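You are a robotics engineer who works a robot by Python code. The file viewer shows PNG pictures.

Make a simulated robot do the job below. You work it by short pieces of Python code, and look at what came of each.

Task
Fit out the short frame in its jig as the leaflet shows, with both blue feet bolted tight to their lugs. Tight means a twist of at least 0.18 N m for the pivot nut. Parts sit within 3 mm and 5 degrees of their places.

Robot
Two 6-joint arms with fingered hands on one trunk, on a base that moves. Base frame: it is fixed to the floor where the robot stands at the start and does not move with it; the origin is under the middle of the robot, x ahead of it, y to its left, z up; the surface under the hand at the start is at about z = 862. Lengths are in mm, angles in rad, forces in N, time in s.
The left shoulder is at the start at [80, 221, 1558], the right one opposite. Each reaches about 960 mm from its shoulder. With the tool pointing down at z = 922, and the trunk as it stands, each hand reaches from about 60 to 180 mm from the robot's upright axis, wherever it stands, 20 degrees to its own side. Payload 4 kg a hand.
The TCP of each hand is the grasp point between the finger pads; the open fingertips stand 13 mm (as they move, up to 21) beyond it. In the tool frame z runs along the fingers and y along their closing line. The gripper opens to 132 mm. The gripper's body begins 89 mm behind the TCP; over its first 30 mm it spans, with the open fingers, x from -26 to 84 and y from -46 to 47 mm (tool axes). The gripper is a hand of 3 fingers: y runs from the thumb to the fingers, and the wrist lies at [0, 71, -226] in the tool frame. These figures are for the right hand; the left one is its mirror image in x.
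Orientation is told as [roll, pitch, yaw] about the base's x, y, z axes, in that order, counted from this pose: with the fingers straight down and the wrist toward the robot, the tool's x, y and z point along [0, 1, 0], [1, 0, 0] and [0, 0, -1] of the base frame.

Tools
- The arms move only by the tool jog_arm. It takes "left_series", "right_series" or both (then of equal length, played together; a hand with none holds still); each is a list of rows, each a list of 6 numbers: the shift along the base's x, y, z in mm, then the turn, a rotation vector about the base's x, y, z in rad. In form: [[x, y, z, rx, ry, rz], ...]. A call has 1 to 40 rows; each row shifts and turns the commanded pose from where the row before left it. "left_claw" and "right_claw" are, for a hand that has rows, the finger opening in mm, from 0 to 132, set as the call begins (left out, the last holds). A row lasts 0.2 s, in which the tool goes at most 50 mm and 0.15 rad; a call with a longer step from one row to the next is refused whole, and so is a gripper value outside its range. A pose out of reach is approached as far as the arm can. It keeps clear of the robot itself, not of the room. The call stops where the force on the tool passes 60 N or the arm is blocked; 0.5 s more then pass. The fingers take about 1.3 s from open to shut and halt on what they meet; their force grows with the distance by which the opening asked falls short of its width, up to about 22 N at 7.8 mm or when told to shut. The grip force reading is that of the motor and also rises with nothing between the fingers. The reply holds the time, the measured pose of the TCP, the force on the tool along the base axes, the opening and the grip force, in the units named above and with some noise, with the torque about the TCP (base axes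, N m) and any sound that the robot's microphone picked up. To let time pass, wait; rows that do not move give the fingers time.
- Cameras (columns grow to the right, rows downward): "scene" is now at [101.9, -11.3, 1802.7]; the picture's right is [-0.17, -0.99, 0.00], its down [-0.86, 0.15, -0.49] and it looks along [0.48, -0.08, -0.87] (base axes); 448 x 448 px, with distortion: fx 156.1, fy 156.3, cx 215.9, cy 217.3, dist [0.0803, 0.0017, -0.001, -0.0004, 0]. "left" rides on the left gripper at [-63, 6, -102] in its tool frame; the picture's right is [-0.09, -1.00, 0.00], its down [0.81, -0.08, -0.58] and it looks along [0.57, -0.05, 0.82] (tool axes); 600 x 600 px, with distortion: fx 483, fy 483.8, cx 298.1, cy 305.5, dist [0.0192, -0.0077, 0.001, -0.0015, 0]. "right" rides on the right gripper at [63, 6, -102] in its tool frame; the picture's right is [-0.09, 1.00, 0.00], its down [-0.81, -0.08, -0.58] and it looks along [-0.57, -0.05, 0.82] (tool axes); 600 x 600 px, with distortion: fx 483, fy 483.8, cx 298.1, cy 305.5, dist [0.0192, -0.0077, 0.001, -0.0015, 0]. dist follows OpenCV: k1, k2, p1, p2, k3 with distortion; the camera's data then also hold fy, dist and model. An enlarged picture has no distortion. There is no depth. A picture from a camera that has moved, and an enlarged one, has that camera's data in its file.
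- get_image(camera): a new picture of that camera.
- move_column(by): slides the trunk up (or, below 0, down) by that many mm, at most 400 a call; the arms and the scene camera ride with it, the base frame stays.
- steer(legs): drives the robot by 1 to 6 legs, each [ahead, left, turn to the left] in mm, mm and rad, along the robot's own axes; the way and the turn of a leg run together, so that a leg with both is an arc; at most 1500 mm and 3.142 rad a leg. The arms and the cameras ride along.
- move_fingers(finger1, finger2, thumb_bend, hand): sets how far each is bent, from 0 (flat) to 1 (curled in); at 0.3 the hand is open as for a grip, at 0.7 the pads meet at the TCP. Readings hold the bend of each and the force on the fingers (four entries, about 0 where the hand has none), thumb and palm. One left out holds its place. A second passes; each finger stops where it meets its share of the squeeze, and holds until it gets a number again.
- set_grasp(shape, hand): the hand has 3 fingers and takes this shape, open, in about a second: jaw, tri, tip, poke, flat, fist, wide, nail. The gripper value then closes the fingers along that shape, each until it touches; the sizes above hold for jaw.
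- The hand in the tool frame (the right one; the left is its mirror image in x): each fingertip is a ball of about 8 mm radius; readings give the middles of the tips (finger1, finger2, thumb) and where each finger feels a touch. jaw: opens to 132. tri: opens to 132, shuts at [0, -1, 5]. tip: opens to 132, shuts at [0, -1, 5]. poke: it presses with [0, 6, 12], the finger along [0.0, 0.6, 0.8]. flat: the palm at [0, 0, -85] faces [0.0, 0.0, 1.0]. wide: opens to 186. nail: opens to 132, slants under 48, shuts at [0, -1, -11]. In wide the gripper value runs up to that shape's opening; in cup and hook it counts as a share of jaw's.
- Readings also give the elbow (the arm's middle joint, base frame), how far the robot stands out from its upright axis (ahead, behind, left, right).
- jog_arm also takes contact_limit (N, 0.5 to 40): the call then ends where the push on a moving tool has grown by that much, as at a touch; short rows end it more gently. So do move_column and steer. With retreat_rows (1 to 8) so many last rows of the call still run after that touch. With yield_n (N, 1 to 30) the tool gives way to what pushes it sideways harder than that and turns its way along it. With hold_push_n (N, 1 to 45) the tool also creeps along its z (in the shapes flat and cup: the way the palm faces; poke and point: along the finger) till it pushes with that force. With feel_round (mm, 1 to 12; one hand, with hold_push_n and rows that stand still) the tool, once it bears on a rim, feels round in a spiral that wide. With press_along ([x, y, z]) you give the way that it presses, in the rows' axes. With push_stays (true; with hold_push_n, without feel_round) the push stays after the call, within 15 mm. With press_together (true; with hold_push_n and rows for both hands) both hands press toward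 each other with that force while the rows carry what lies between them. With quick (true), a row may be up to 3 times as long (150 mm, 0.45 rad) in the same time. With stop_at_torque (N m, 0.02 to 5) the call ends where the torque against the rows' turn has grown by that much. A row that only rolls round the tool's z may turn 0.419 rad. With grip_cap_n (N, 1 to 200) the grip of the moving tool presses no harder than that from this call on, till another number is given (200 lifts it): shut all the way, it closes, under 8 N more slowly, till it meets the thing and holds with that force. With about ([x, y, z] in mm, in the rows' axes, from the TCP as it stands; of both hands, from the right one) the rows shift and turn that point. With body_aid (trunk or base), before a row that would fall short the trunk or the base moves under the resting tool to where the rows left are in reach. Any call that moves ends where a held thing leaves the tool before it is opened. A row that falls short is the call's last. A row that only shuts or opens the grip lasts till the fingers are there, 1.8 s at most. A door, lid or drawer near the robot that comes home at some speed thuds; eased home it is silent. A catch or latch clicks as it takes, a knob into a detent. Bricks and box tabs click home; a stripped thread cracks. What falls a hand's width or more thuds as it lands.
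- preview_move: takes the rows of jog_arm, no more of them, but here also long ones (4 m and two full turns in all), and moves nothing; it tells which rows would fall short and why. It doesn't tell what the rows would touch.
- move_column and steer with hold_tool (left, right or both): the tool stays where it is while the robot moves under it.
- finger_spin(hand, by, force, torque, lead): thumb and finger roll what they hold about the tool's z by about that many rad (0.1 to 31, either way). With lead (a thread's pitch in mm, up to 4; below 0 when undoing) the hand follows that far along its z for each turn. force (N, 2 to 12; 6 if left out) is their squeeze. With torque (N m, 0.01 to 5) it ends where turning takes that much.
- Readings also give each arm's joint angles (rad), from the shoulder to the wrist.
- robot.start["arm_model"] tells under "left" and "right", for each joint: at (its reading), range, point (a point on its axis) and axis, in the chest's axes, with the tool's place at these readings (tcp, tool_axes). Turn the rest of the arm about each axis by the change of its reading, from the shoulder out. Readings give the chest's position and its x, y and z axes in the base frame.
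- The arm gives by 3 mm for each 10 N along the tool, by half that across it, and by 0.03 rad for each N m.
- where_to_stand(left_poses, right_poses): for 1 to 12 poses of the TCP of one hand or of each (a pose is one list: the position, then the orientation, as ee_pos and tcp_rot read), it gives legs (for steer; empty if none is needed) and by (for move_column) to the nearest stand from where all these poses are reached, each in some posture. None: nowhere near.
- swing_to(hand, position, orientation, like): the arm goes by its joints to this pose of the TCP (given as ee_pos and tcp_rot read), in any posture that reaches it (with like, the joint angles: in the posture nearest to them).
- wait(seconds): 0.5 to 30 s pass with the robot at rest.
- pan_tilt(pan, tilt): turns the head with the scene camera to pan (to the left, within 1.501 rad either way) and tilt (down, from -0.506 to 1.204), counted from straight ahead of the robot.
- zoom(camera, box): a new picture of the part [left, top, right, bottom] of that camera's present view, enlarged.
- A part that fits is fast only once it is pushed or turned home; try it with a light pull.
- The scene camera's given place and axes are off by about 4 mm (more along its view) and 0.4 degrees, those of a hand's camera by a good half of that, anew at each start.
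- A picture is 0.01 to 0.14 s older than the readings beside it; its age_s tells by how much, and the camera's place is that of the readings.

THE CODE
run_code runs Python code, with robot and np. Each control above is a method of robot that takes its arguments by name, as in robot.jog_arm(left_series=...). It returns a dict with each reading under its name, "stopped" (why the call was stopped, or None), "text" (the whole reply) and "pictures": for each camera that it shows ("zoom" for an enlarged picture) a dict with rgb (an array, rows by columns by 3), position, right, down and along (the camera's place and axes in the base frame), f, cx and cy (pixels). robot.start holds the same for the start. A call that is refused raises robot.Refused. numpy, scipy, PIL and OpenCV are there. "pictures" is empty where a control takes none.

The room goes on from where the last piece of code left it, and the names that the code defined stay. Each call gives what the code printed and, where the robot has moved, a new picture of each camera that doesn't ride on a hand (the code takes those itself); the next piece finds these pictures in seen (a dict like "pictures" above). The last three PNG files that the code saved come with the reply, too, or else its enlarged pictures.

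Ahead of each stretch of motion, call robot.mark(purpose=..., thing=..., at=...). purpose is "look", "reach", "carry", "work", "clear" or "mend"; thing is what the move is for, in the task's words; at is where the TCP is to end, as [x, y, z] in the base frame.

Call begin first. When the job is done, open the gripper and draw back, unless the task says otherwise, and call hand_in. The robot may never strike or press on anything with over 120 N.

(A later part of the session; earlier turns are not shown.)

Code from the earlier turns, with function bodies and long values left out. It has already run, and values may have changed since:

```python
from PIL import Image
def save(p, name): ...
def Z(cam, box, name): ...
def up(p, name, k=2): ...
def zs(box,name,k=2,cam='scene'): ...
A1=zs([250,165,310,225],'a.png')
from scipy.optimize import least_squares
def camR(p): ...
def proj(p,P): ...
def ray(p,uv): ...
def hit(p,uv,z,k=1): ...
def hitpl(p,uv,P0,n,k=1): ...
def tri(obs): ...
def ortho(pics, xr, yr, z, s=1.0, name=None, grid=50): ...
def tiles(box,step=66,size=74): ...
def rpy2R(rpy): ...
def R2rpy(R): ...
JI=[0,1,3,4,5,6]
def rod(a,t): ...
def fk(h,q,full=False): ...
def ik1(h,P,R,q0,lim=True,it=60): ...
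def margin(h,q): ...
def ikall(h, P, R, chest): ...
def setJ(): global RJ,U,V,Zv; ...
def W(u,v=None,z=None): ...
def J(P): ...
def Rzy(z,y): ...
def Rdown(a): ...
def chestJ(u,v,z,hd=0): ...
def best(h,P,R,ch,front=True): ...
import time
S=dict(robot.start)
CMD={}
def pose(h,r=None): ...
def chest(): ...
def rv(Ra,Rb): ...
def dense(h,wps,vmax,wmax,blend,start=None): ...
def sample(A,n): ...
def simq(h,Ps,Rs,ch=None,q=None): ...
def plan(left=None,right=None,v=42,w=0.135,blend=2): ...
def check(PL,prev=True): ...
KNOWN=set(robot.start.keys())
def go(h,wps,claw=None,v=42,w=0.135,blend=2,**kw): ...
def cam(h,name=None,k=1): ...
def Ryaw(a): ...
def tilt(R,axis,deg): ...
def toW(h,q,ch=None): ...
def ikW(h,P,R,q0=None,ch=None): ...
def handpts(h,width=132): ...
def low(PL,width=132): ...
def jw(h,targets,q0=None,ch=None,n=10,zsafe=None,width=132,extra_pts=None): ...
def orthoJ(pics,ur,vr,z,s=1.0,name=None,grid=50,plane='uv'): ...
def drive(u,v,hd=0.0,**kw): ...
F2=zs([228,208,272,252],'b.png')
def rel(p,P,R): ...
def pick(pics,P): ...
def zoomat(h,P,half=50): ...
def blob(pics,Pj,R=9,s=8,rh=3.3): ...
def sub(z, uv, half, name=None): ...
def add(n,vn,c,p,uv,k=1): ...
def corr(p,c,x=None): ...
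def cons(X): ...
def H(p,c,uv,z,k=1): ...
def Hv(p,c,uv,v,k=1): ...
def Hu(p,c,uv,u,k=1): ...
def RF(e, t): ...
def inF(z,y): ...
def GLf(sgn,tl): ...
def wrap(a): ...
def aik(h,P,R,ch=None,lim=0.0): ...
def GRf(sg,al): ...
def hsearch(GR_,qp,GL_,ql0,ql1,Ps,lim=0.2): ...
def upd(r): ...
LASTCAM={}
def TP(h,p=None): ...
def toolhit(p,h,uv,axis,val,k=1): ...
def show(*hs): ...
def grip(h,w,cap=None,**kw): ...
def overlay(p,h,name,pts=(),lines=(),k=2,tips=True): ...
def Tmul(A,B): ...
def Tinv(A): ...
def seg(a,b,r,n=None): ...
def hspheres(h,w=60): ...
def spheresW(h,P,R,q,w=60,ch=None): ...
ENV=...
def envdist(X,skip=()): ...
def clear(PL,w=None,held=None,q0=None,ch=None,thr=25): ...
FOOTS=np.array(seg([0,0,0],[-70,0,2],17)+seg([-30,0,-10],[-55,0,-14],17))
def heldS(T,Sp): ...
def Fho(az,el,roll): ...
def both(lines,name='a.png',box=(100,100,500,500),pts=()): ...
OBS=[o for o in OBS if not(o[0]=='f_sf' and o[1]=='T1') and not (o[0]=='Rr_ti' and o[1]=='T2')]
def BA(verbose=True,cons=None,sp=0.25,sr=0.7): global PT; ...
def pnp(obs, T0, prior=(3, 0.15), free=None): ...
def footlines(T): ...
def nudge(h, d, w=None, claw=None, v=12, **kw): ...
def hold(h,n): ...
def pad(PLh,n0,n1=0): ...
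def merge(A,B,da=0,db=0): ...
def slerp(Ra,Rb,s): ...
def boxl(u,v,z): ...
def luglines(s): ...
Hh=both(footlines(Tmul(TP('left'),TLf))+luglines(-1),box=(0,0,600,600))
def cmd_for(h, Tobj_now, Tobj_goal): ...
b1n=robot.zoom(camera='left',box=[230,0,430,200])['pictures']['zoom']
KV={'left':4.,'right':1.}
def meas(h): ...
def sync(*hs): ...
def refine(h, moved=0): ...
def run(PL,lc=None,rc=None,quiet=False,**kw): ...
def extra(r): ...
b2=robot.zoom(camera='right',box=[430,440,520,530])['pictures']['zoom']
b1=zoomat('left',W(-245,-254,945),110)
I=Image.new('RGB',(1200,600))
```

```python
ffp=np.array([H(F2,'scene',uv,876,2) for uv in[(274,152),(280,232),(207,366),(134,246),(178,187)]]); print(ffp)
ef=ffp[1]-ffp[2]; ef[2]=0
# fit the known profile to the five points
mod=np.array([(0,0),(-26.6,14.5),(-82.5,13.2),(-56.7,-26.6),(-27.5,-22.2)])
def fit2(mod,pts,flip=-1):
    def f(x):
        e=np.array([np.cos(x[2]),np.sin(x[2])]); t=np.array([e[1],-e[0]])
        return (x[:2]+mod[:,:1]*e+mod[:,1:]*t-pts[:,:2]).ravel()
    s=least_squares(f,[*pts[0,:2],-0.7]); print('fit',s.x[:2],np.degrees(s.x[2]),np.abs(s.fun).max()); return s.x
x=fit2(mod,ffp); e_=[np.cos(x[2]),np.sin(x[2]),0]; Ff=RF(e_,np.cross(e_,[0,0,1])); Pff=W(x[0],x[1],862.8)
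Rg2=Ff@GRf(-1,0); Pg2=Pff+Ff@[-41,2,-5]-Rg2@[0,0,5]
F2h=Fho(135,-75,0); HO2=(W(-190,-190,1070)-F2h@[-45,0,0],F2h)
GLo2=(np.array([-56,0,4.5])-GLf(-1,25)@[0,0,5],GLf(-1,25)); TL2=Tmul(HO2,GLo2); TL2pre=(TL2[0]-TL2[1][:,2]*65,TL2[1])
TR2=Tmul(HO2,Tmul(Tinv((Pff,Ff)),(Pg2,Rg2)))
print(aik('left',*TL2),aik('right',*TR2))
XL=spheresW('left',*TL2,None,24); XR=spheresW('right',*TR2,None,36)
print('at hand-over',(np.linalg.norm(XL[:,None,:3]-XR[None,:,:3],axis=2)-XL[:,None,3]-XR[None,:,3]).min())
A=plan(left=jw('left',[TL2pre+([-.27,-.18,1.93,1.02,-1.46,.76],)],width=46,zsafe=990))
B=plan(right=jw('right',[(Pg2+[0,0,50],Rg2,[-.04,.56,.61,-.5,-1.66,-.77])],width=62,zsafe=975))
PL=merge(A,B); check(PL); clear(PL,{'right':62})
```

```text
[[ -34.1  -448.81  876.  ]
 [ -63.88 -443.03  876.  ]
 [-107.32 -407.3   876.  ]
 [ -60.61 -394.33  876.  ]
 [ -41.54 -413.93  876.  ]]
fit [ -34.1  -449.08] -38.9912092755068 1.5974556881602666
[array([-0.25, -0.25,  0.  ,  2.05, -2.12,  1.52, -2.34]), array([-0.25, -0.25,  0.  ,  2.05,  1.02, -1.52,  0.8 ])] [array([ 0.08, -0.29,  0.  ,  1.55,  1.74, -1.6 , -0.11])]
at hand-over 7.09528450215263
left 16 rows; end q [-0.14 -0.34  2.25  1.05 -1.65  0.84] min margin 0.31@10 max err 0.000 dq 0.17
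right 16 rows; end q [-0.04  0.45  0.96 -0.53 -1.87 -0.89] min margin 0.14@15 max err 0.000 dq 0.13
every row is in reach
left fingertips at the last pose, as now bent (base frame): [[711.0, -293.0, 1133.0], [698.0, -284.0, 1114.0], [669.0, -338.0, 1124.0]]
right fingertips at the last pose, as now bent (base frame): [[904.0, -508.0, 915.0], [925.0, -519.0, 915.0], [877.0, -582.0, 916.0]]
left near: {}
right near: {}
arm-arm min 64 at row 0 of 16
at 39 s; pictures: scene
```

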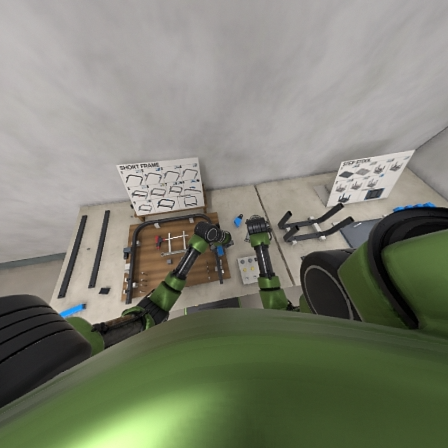

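```python
robot.mark(purpose='reach',thing='second blue foot',at=Pg2.tolist())
r=run(PL,lc=46); time.sleep(0.3)
c1=robot.zoom(camera='right',box=[150,60,510,420])['pictures']['zoom']
overlay(c1,'right','a.png',lines=footlines((Pff,Ff)),tips=False);
```

```text
left J [-229.78 -150.31 1127.3 ] err [-0.8   0.72  0.52] rot err [ 0.16  0.02 -0.15] F [ 0.19 -0.64 -0.4 ] T [ 0.02 -0.    0.02] w 45.1 g 0.0 [0.0, 0.0, 0.1, 0.0, 0.0, 0.1] q [-0.15 -0.36  2.27  1.05 -1.65  0.85]
right J [ -61.79 -420.74  918.13] err [ 1.03 -1.34 -1.67] rot err [ 0.26  0.02 -0.09] F [-0.14  0.33 -1.1 ] T [0.   0.01 0.  ] w 61.4 g 0.2 [0.0, 0.0, 0.0, 0.0, 0.0, 0.1] q [-0.04  0.43  0.99 -0.53 -1.88 -0.9 ]
 t 43.0 stopped: None
at 43 s; pictures: scene, a.png
```

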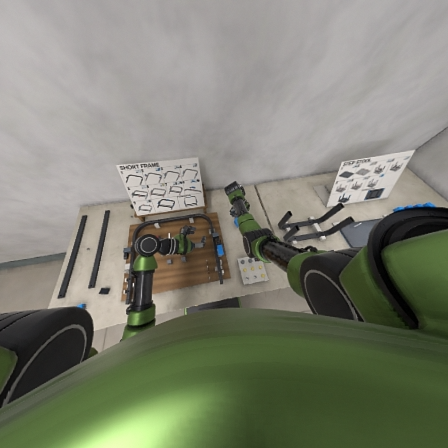

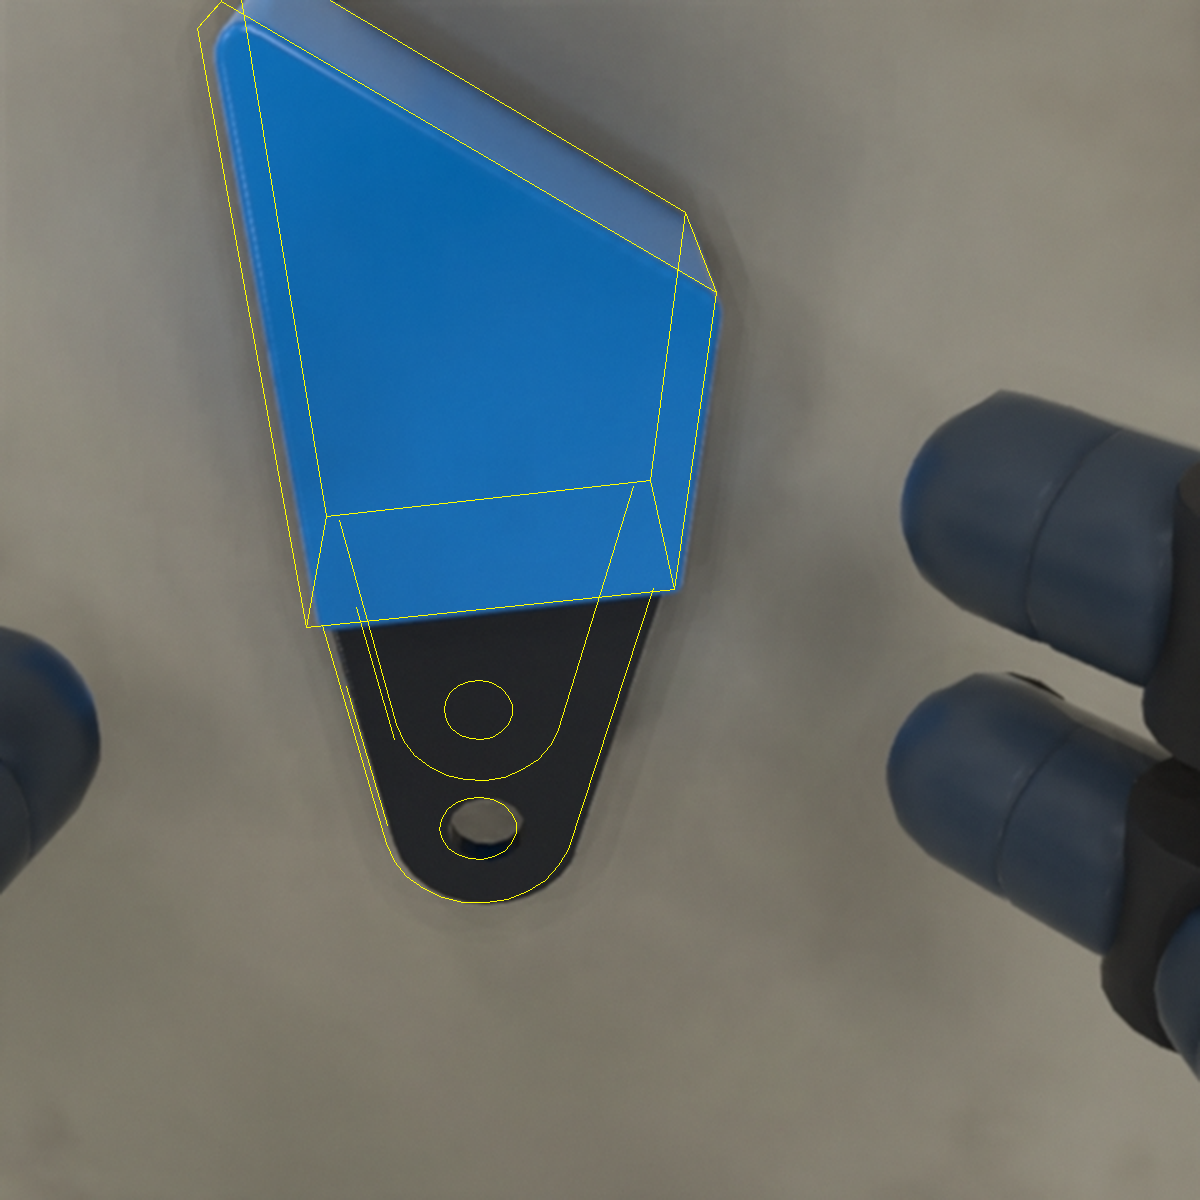

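```python
Pff=Pff+Ff@[0.5,0,-0.9]
Pg2=Pff+Ff@[-39.8,1.5,-5]-Rg2@[0,0,5]
r=go('right',[(Pg2,Rg2)],v=18,claw=54)
r=grip('right',0,cap=16); time.sleep(0.2)
TRf=Tmul(Tinv(CMD['right']),(Pff,Ff))
c1=robot.zoom(camera='right',box=[100,60,520,480])['pictures']['zoom']
overlay(c1,'right','a.png',lines=footlines((Pff,Ff)),k=1);
```

```text
right J [ -61.47 -420.41  869.69] err [-0.54 -0.64  0.39] rot err [-0.31 -0.02 -0.07] F [ 0.51  0.01 -0.8 ] T [ 0.01 -0.    0.  ] w 54.0 g 0.0 [0.1, 0.1, 0.0, 0.0, 0.1, 0.0] q [-0.04  0.51  0.71 -0.51 -1.71 -0.79]
 t 44.3 stopped: None
right J [ -61.49 -420.21  869.77] err [-0.31 -0.86 -0.16] rot err [-0.12 -0.03 -0.03] F [ 0.65  1.41 -1.1 ] T [ 0.01 -0.   -0.02] w 35.3 g 16.2 [7.4, 6.3, 0.0, 0.1, 14.0, 0.1] q [-0.04  0.51  0.71 -0.51 -1.71 -0.79]
 t 45.7 stopped: None
   > left_mean force: [0.02, 0.02, -0.03]
   > right_mean force: [-0.08, -0.14, 0.1]
   tips [[12.1, 27.8, 4.9], [-11.7, 23.6, 5.4], [-0.3, -26.2, 4.2]]
at 46 s; pictures: scene, a.png
```

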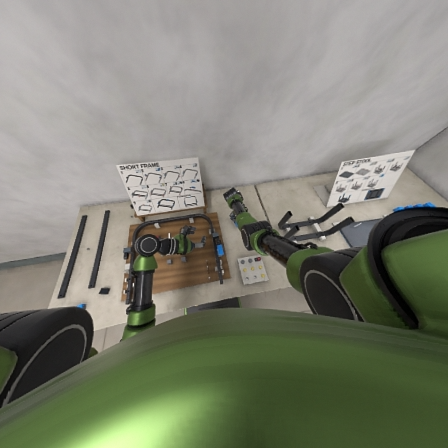

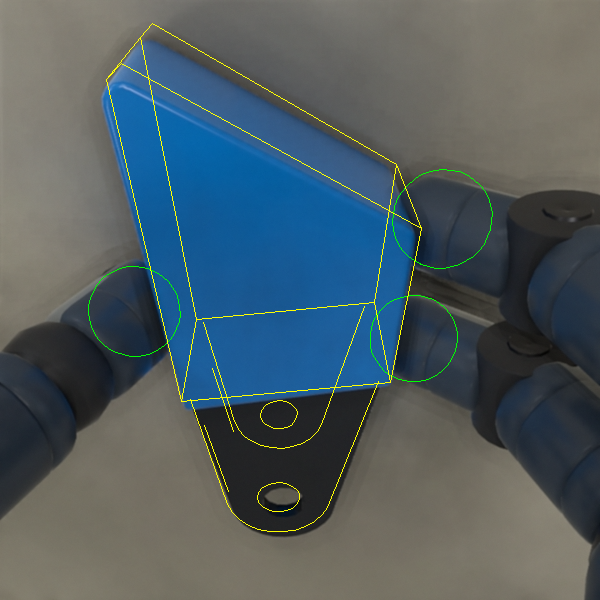

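```python
TR2=Tmul(HO2,Tinv(TRf))
up1=(CMD['right'][0]+[-10,0,70],CMD['right'][1]); q1,_=ikW('right',*up1)
PL=plan(right=[up1]+jw('right',[TR2+([.08,-.29,1.55,1.74,-1.6,-.11],)],q0=q1,width=40,zsafe=1000,extra_pts=heldS(TRf,FOOTS)[:,:3]))
check(PL); clear(PL,{},{'right':heldS(TRf,FOOTS)})
```

```text
right 24 rows; end q [ 0.09 -0.29  1.54  1.73 -1.61 -0.11] min margin 0.07@3 max err 0.000 dq 0.19
every row is in reach
right fingertips at the last pose, as now bent (base frame): [[756.0, -363.0, 1069.0], [748.0, -357.0, 1047.0], [710.0, -332.0, 1071.0]]
right near: {'table': (-5, 0)}
arm-arm min 32 at row 24 of 24
at 46 s; pictures: scene
```

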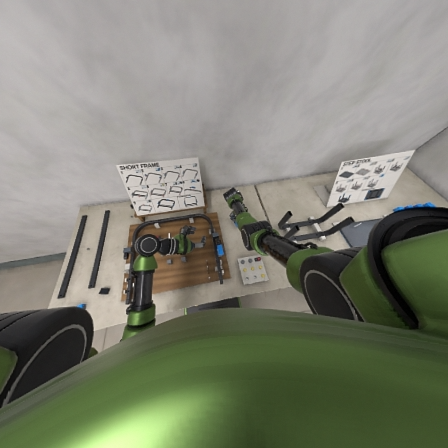

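```python
robot.mark(purpose='carry',thing='second blue foot',at=TR2[0].tolist())
r=run(PL); time.sleep(0.3)
Hh=both(footlines(Tmul(TP('right'),TRf)),box=(50,0,550,500))
```

```text
right J [-193.95 -196.7  1064.52] err [-1.57  1.    0.44] rot err [-0.13  0.05  0.22] F [-1.33 -0.07  0.2 ] T [ 0.03 -0.04 -0.02] w 35.6 g 15.8 [8.6, 6.6, 0.0, 0.0, 15.1, 0.1] q [ 0.08 -0.3   1.56  1.73 -1.61 -0.11]
 t 51.0 stopped: None
at 51 s; pictures: scene, a.png
```

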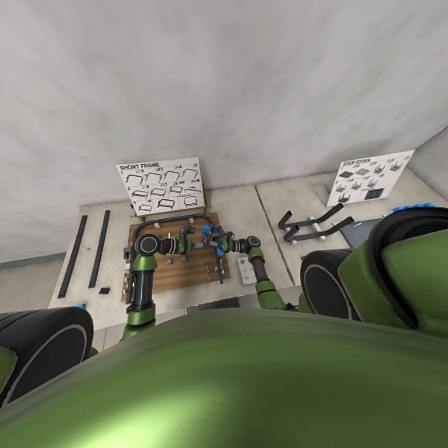

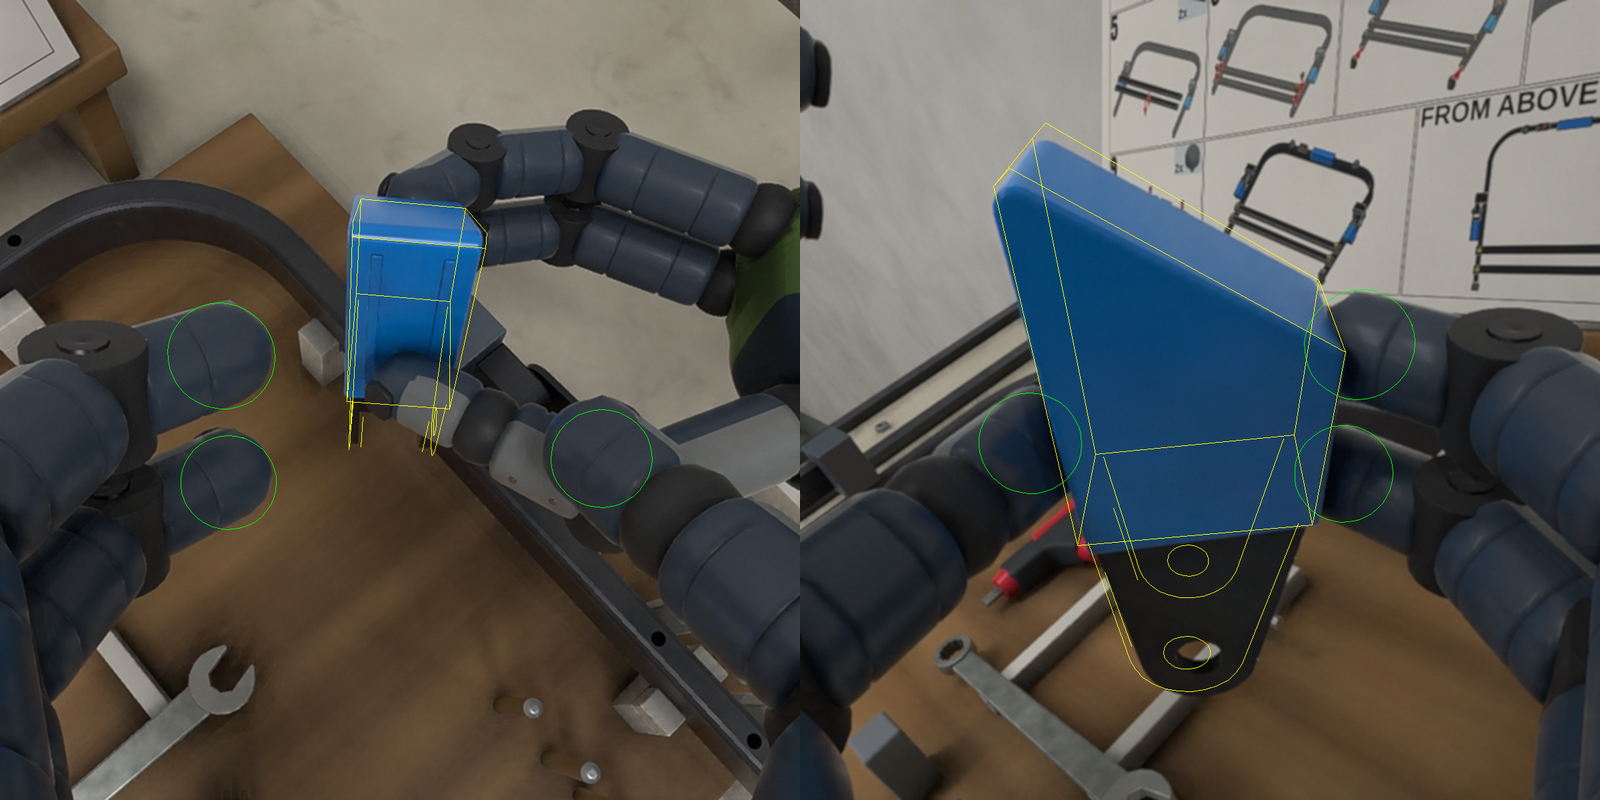

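```python
def addholes(h,vn,names,half=50,minscore=0.5):
    for n in names:
        Pj=PT[n]; p=LASTCAM[h]; uv=proj(corr(p,h),W(Pj))
        if not(10<uv[0]<590 and 10<uv[1]<590): continue
        z=zoomat(h,W(Pj),half); b=blob([corr(z,h)],Pj,R=6)
        if b and b[4]>minscore: OBS.append([n,vn,h,z,b[1]]); print(n,b[2]-Pj,round(float(b[4]),2))
addholes('left','L4',['RF','RN','BR'])
d1=zs([235,0,435,120],'b.png',2,'right')
Tf=Tmul(meas('right'),Tmul(TRf,(np.array([0.8,0,-0.6]),rod(np.array([0,1.,0]),0.02))))
TL2=Tmul(Tf,GLo2)
PL=plan(left=[(TL2[0]-TL2[1][:,2]*30,TL2[1]),TL2],v=16); clear(PL)
robot.mark(purpose='reach',thing='second blue foot',at=TL2[0].tolist())
r=run(PL); time.sleep(0.3)
Hh=both(footlines(Tf),box=(50,0,550,500))
P,R=meas('left'); print([Tf[1].T@(P+R@np.array(t)-Tf[0]) for t in S['left_fingertips']])
```

```text
RF [ 1.75 -0.25  0.  ] 1.15
RN [ 1.5 -0.5  0. ] 1.35
BR [ 2.62 -0.25  0.  ] 1.28
left near: {}
arm-arm min 7 at row 5 of 6
left J [-196.46 -184.5  1085.98] err [-1.27  0.05  0.89] rot err [-0.18  0.06  0.18] F [-0.2   0.03  0.  ] T [-0.01  0.04  0.01] w 45.1 g 0.1 [0.0, 0.0, 0.0, 0.1, 0.0, 0.0] q [-0.24 -0.27  2.07  1.04 -1.49  0.78]
 t 52.6 stopped: None
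[array([-67.01, -30.06,  -0.52]), array([-45.71, -29.65,   9.39]), array([-57.42,  31.5 ,   5.88])]
at 53 s; pictures: scene, b.png, a.png
```

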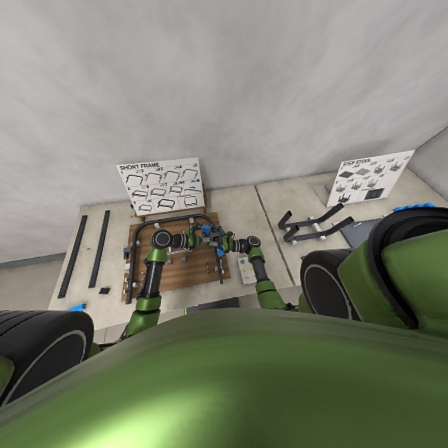

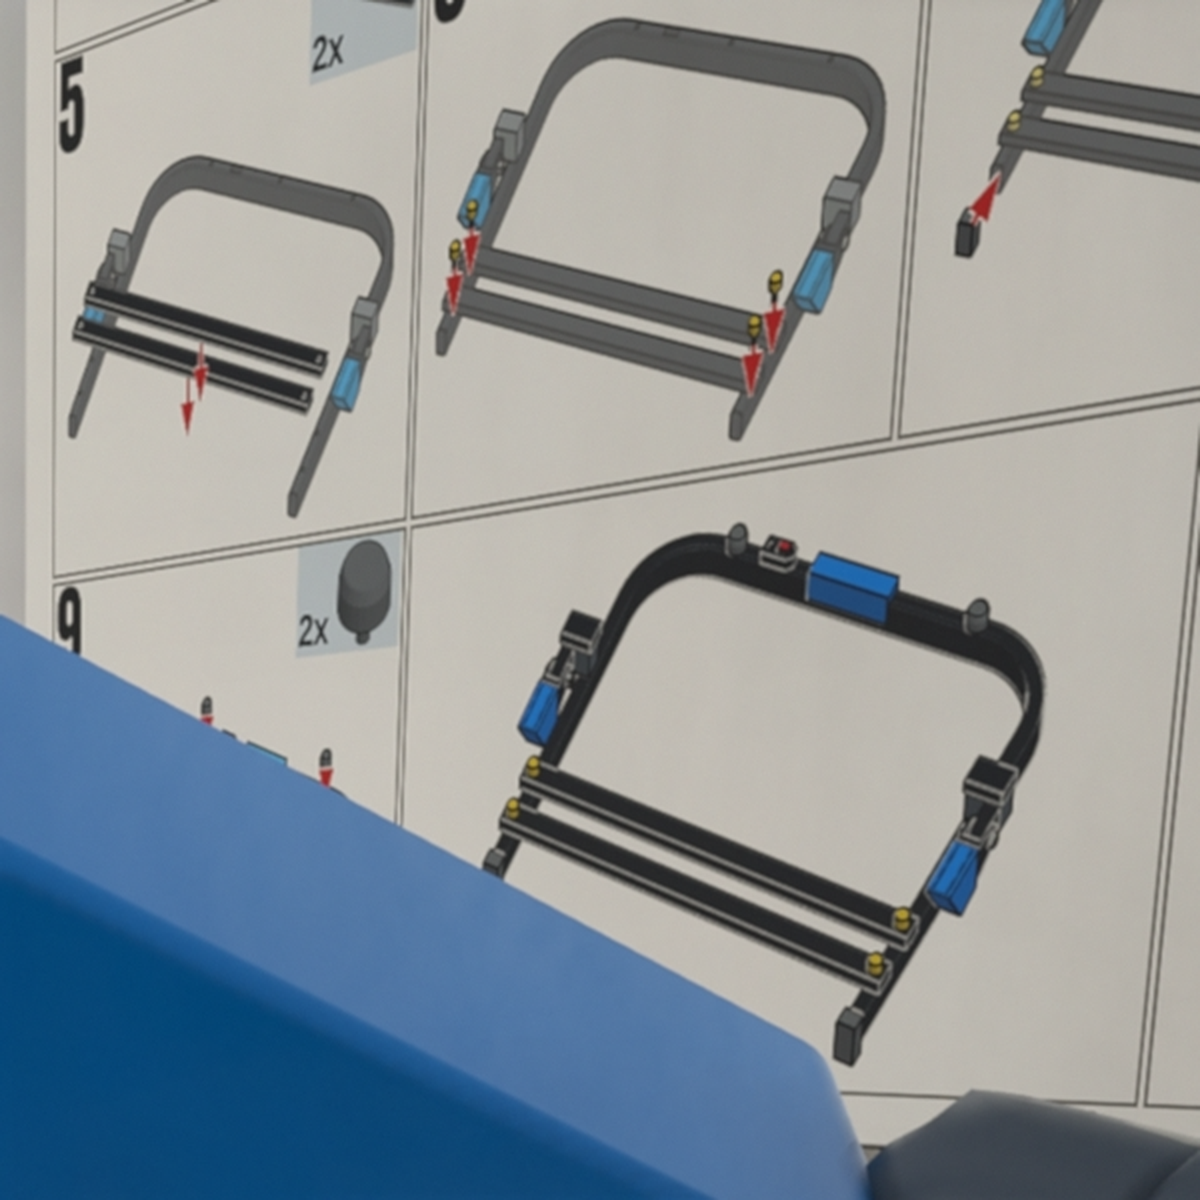

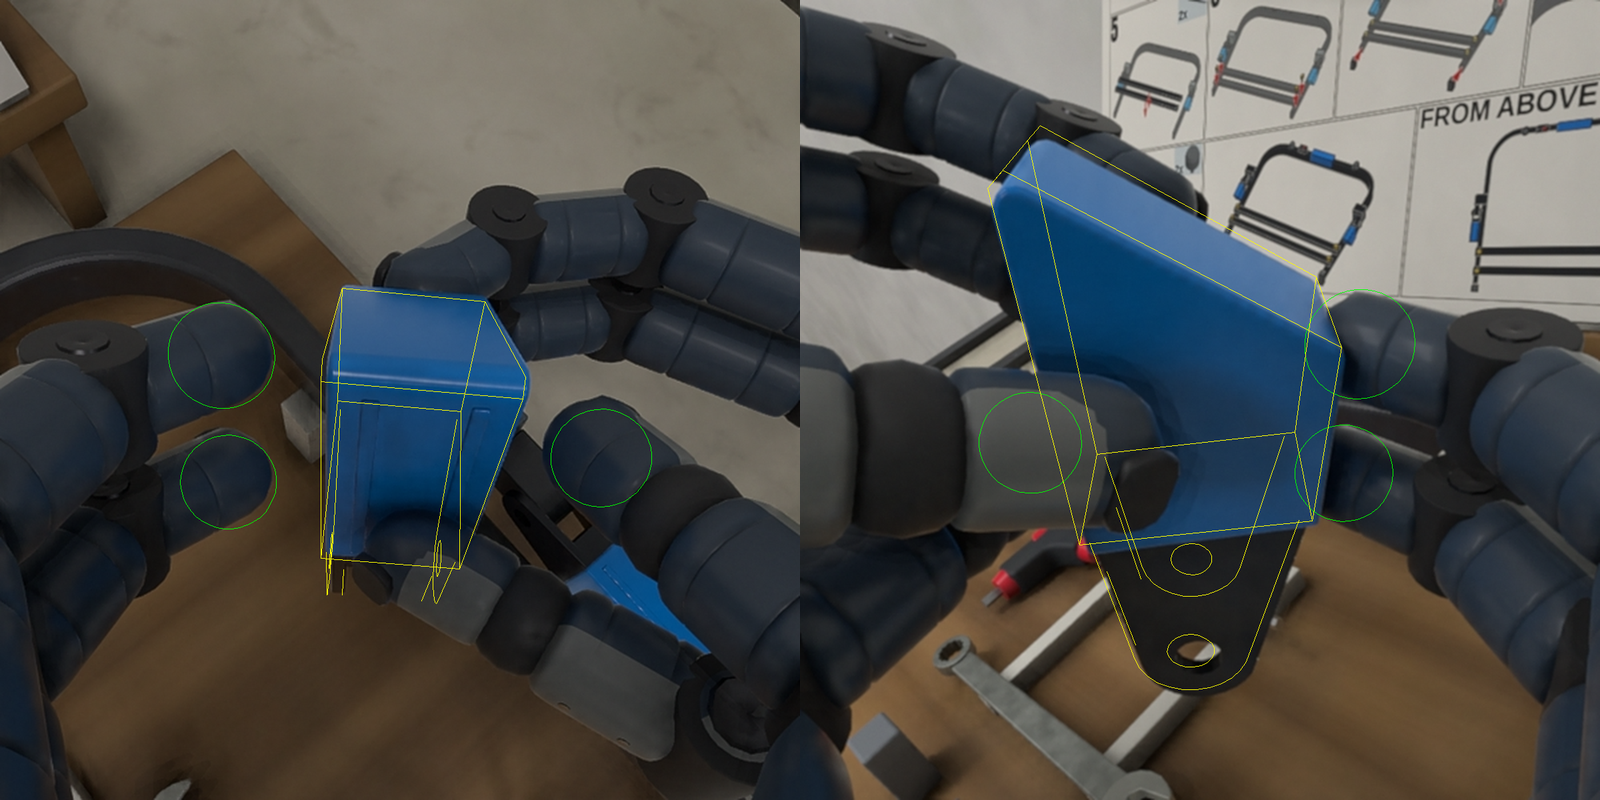

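```python
r=grip('left',0,cap=18)
TLf=Tmul(Tinv(meas('left')),Tf)
robot.mark(purpose='clear',thing='second blue foot',at=(CMD['right'][0]-CMD['right'][1][:,2]*55).tolist())
grip('right',50)
r=go('right',[(CMD['right'][0]-CMD['right'][1][:,2]*55,None)],v=20); time.sleep(0.3)
BA(False,cons,0.5,1.5)
Hh=both(footlines(Tmul(TP('left'),TLf)),box=(50,0,550,500))
d2=zs([234,252,270,288],'b.png')
```

```text
left J [-196.15 -184.73 1085.71] err [-0.74  0.14  0.55] rot err [-0.05 -0.03  0.1 ] F [ 0.85 -0.96 -0.5 ] T [ 0.02 -0.02  0.04] w 24.4 g 18.1 [8.3, 7.9, 0.0, 0.0, 15.8, 0.0] q [-0.24 -0.27  2.07  1.04 -1.49  0.78]
 t 54.4 stopped: None
   > left_mean force: [0.45, 0.18, 0.14]
   > right_mean force: [-0.33, 0.07, -0.23]
   tips [[-12.1, 18.0, 5.1], [12.9, 18.1, 5.0], [-0.4, -20.9, 3.0]]
right J [-193.42 -196.71 1064.53] err [-0.44  0.21 -0.22] rot err [-0.02 -0.07  0.12] F [-0.35 -0.24  0.2 ] T [ 0.05 -0.03  0.02] w 49.9 g 0.1 [0.1, 0.0, 0.0, 0.1, 0.0, 0.0] q [ 0.08 -0.3   1.55  1.73 -1.61 -0.11]
 t 55.6 stopped: None
   > left_mean force: [0.39, 0.23, 0.14]
   > right_mean force: [-0.6, -0.28, 0.25]
   tips [[12.3, 33.0, 5.5], [-12.3, 31.3, 5.1], [0.4, -34.7, 3.8]]
right J [-230.54 -235.75 1063.98] err [ 1.14  0.25 -0.94] rot err [ 0.02 -0.08  0.11] F [-0.35 -0.24  0.6 ] T [0.   0.01 0.01] w 50.0 g 0.0 [0.0, 0.0, 0.0, 0.1, 0.0, 0.0] q [ 0.29 -0.37  1.61  1.67 -1.81 -0.1 ]
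 t 57.0 stopped: None
scene [ 1.06 -1.75  0.31 -2.68  8.31 -2.23] sd [1.59 1.8  1.52 1.99 1.81 1.64]
left [-1.51 -0.88 -3.24  1.34 -5.91 -0.47] sd [0.68 0.69 0.75 2.02 1.99 1.61]
right [-0.16 -0.01  2.08 -2.27  0.82  1.05] sd [0.65 0.56 0.69 2.05 2.19 1.89]
rms 0.29 view shifts {'L2': 0.5, 'L3': 0.3, 'L4': 0.3, 'P1': 1.1, 'P2': 0.5, 'P3': 0.9, 'PL': 0.6, 'R4': 0.2, 'R5': 0.5, 'T1': 0.2, 'T2': 0.2, 'pr': 0.9}
at 57 s; pictures: scene, a.png, b.png
```

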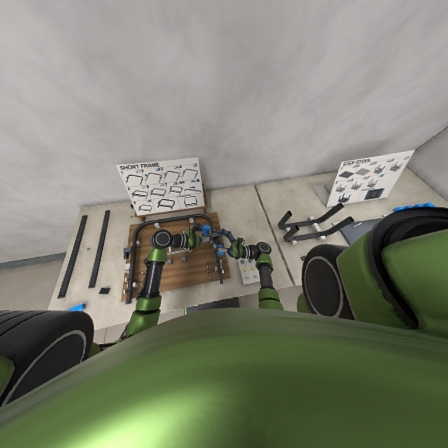

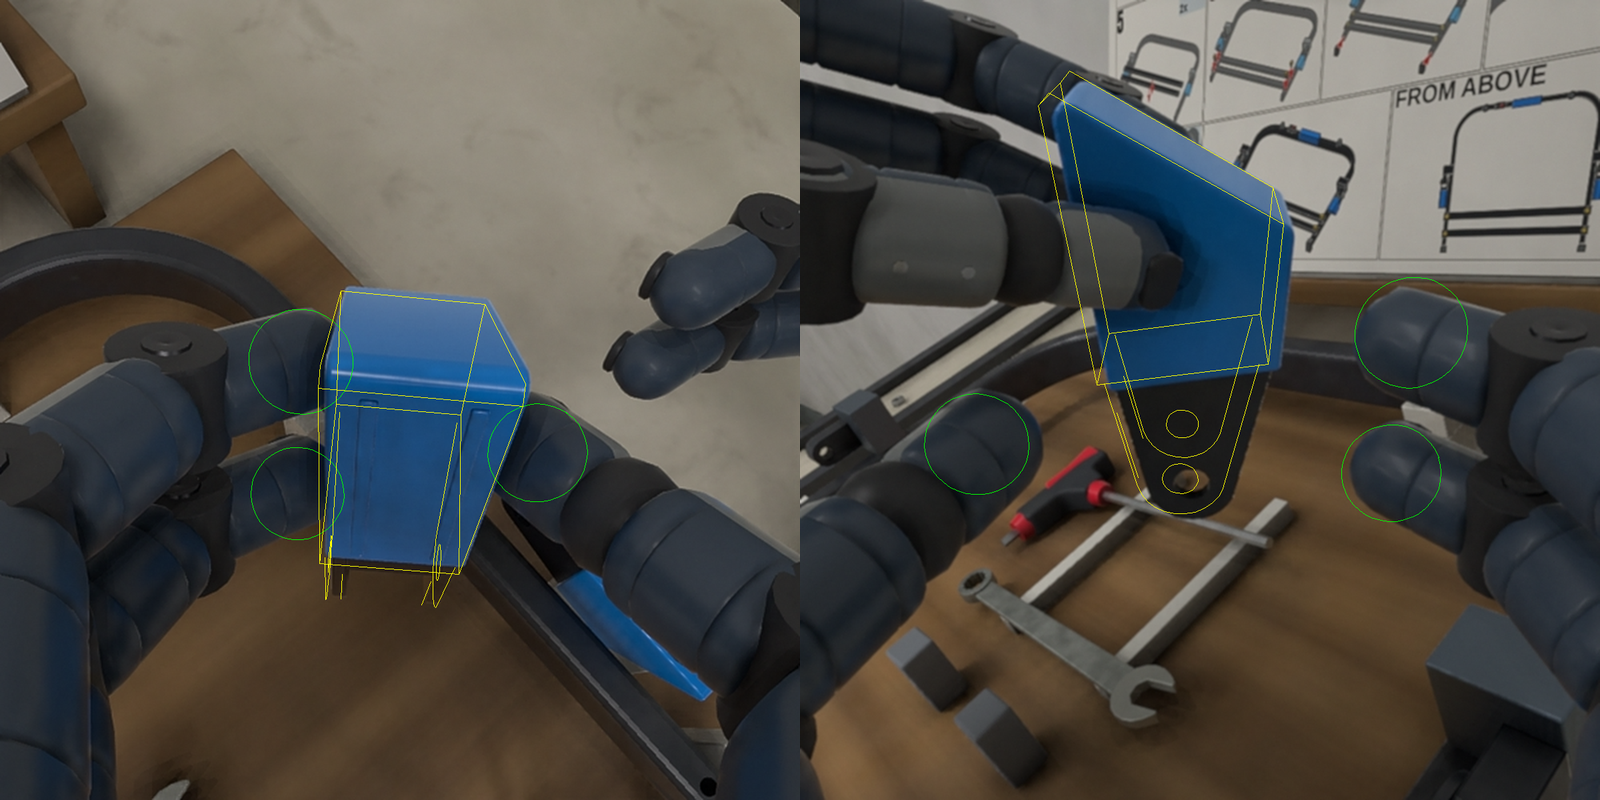

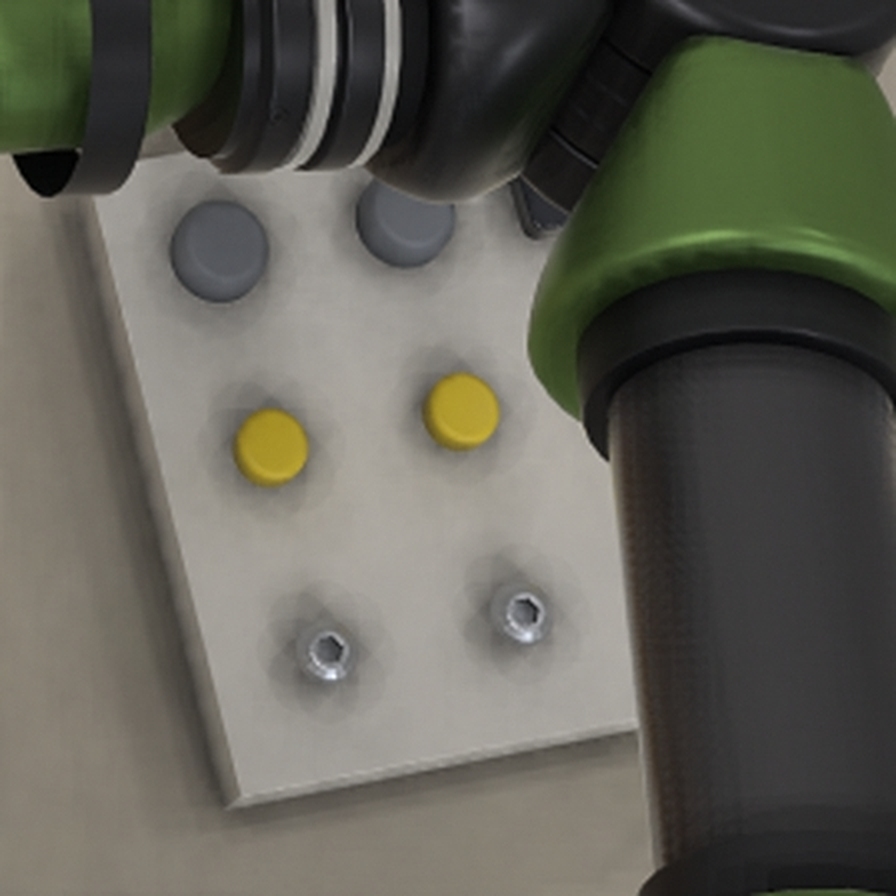

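```python
def T3(*ob):
    X,e=tri([(corr(p,c),uv,k) for p,c,uv,k in ob]); return J(X),e
for n,a,b in[('bolt1',(539,772),(327,650)),('bolt2',(624,742),(525,611)),('pin1',(483,693),(271,446)),('pin2',(568,665),(462,411)),('bump1',(435,610),(221,247)),('tray corner',(500,843),(233,802))]:
    print(n,*T3((A1,'scene',a,2),(d2,'scene',b,2)))
FL=(W(-210.9,254,936.0),RJ); TLp=Tmul(FL,Tinv(TLf))
for a in(90,110,130,150,-110,-130,-150): print(a,[ (q[JI],round(margin('right',q),2)) for q in aik('right',W(-428,-368,900),Rdown(a))])
print('insert',[(q[JI],round(margin('right',q),2)) for q in aik('right',W(-211,-275,936.5),Rzy([0,1,0],[0,0,1]))])
for a in(-60,-30,30,60,90): print('insert roll',a,[(q[JI],round(margin('right',q),2)) for q in aik('right',W(-211,-275,936.5),Rzy([0,1,0],[np.sin(np.radians(a)),0,np.cos(np.radians(a))]))])
```

```text
bolt1 [-427.45 -375.81  883.99] [0.31, 0.31]
bolt2 [-426.8  -421.64  882.56] [0.1, 0.1]
pin1 [-382.49 -375.46  881.95] [0.06, 0.06]
pin2 [-382.62 -420.47  881.91] [0.02, 0.02]
bump1 [-338.13 -374.64  887.31] [0.03, 0.03]
tray corner [-451.22 -348.08  873.38] [1.93, 1.93]
90 [(array([-0.63, -0.61,  1.98,  2.58,  1.8 ,  2.19]), np.float64(0.21)), (array([-0.63, -0.61,  1.98, -0.56, -1.8 , -0.95]), np.float64(0.21))]
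110 [(array([-0.72, -0.66,  2.01,  2.5 ,  1.63,  1.99]), np.float64(0.37)), (array([-0.72, -0.66,  2.01, -0.64, -1.63, -1.15]), np.float64(0.38))]
130 [(array([-0.77, -0.72,  2.03,  2.43,  1.41,  1.79]), np.float64(0.43)), (array([-0.77, -0.72,  2.03, -0.71, -1.41, -1.35]), np.float64(0.43))]
150 [(array([-0.73, -0.79,  2.05,  2.4 ,  1.13,  1.53]), np.float64(0.37)), (array([-0.73, -0.79,  2.05, -0.74, -1.13, -1.61]), np.float64(0.37))]
-110 [(array([ 0.48, -0.71,  2.02, -2.45,  1.46, -1.84]), np.float64(0.42)), (array([ 0.48, -0.71,  2.02,  0.69, -1.46,  1.3 ]), np.float64(0.44))]
-130 [(array([ 0.47, -0.77,  2.04, -2.4 ,  1.2 , -1.6 ]), np.float64(0.38)), (array([ 0.47, -0.77,  2.04,  0.74, -1.2 ,  1.54]), np.float64(0.38))]
-150 [(array([ 0.32, -0.83,  2.05, -2.45,  0.85, -1.21]), np.float64(0.33)), (array([ 0.32, -0.83,  2.05,  0.69, -0.85,  1.93]), np.float64(0.33))]
insert [(array([ 0.33,  0.06,  1.07, -2.33,  1.53,  1.03]), np.float64(0.48)), (array([ 0.33,  0.06,  1.07,  0.81, -1.53, -2.11]), np.float64(0.48))]
insert roll -60 [(array([ 0.4 , -0.04,  1.06, -1.75,  1.21, -0.06]), np.float64(0.79))]
insert roll -30 [(array([ 0.37, -0.02,  1.13, -2.1 ,  1.3 ,  0.55]), np.float64(0.71)), (array([ 0.37, -0.02,  1.13,  1.04, -1.3 , -2.59]), np.float64(0.41))]
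insert roll 30 [(array([ 0.3 ,  0.19,  0.87, -2.44,  1.77,  1.39]), np.float64(0.24)), (array([ 0.3 ,  0.19,  0.87,  0.7 , -1.77, -1.75]), np.float64(0.24))]
insert roll 60 [(array([ 0.28,  0.42,  0.41, -2.48,  1.91,  1.65]), np.float64(0.1)), (array([ 0.28,  0.42,  0.41,  0.66, -1.91, -1.49]), np.float64(0.1))]
insert roll 90 []
at 57 s; pictures: none, as the robot has not moved
```

```python
up2=(TLp[0]+[0,0,55],TLp[1])
A=plan(left=jw('left',[up2+([.62,-.43,1.95,-.47,-.84,-1.84],)],width=30,extra_pts=heldS(TLf,FOOTS)[:,:3],n=16,zsafe=1000)+[(TLp[0]+[0,0,32],TLp[1])])
Rb=Rdown(120)
B=plan(right=jw('right',[(W(-427.5,-375.8,950),Rb,[-.75,-.7,2.03,-.68,-1.5,-1.25])],width=40,zsafe=1000,n=16)+[(W(-427.5,-375.8,915),Rb)])
PL=merge(A,B); check(PL); clear(PL,{'right':30},{'left':heldS(TLf,FOOTS)})
for h in PL: print([J(p).round().astype(int).tolist() for p in PL[h][1][::4]])
```

```text
left 29 rows; end q [ 0.62 -0.43  2.05 -0.44 -0.93 -1.88] min margin 0.44@23 max err 0.000 dq 0.11
right 29 rows; end q [-0.7  -0.72  2.07 -0.68 -1.52 -1.3 ] min margin 0.20@0 max err 0.000 dq 0.10
every row is in reach
left fingertips at the last pose, as now bent (base frame): [[570.0, 63.0, 967.0], [591.0, 67.0, 977.0], [573.0, 102.0, 974.0]]
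right fingertips at the last pose, as now bent (base frame): [[498.0, -549.0, 910.0], [517.0, -535.0, 910.0], [550.0, -593.0, 911.0]]
left near: {'legL': (19, 27), 'boxL': (9, 27), 'lugL': (4, 27)}
right near: {'tray': (1, 29)}
arm-arm min 15 at row 0 of 29
[[-195, -185, 1085], [-152, -128, 1088], [-118, -52, 1092], [-113, 17, 1086], [-133, 83, 1065], [-175, 153, 1033], [-241, 228, 1006], [-269, 255, 977]]
[[-231, -236, 1065], [-281, -193, 1027], [-294, -173, 1020], [-284, -166, 1033], [-286, -172, 1038], [-309, -205, 1025], [-368, -286, 981], [-427, -376, 925]]
at 57 s; pictures: scene
```

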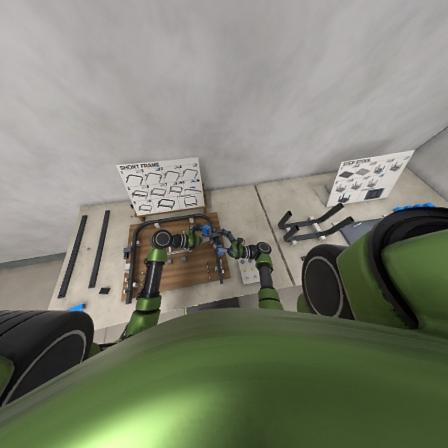

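```python
ENV['tray']=[(-455,-310),(-490,-345),(0,888)]
robot.mark(purpose='carry',thing='second blue foot',at=TLp[0].tolist())
r=run(PL,rc=28); time.sleep(0.3); print(S['right_fingertips'])
Hh=both(footlines(Tmul(TP('left'),TLf))+luglines(1),box=(50,0,550,500))
```

```text
left J [-267.95  255.86  975.03] err [ 0.99  1.33 -1.52] rot err [-0.06  0.03 -0.1 ] F [-0.2   0.03 -0.6 ] T [0.02 0.02 0.02] w 24.6 g 18.2 [9.4, 7.9, 0.0, 0.0, 17.3, 0.1] q [ 0.63 -0.44  2.06 -0.43 -0.93 -1.9 ]
right J [-427.78 -376.86  914.29] err [-0.28 -1.06 -0.71] rot err [-0.06 -0.04 -0.07] F [-0.34 -0.75  1.1 ] T [-0.02 -0.02  0.  ] w 27.9 g 0.0 [0.0, 0.1, 0.0, 0.1, 0.1, 0.0] q [-0.73 -0.72  2.07 -0.68 -1.53 -1.28]
 t 64.0 stopped: None
[[12.3, 22.1, 5.3], [-12.0, 22.3, 5.4], [0.4, -23.4, 3.7]]
at 64 s; pictures: scene, a.png
```

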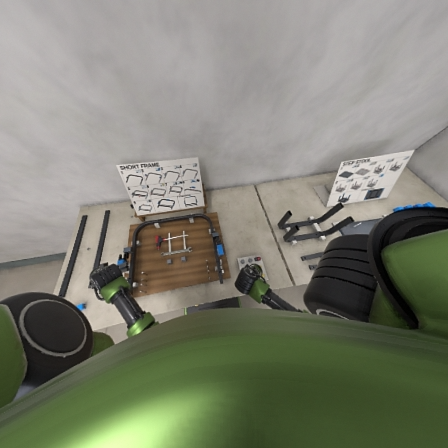

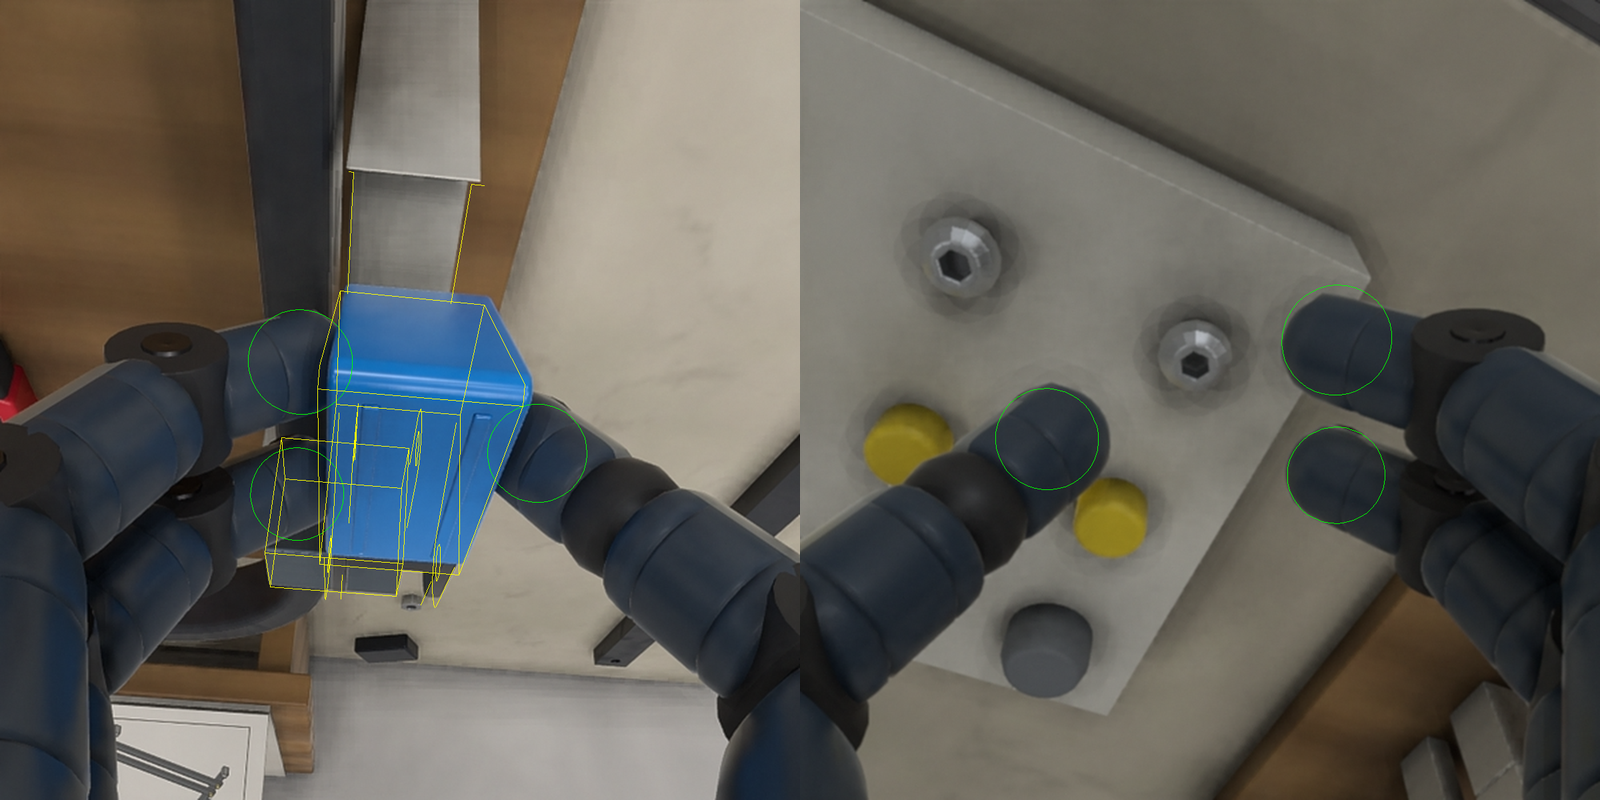

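```python
e1=zs([230,80,430,280],'a.png',2,'left')
e2=zs([200,290,360,450],'b.png',2,'left')
e3=zs([108,240,144,276],'c.png')
```

```text
at 64 s; pictures: a.png, b.png, c.png
```

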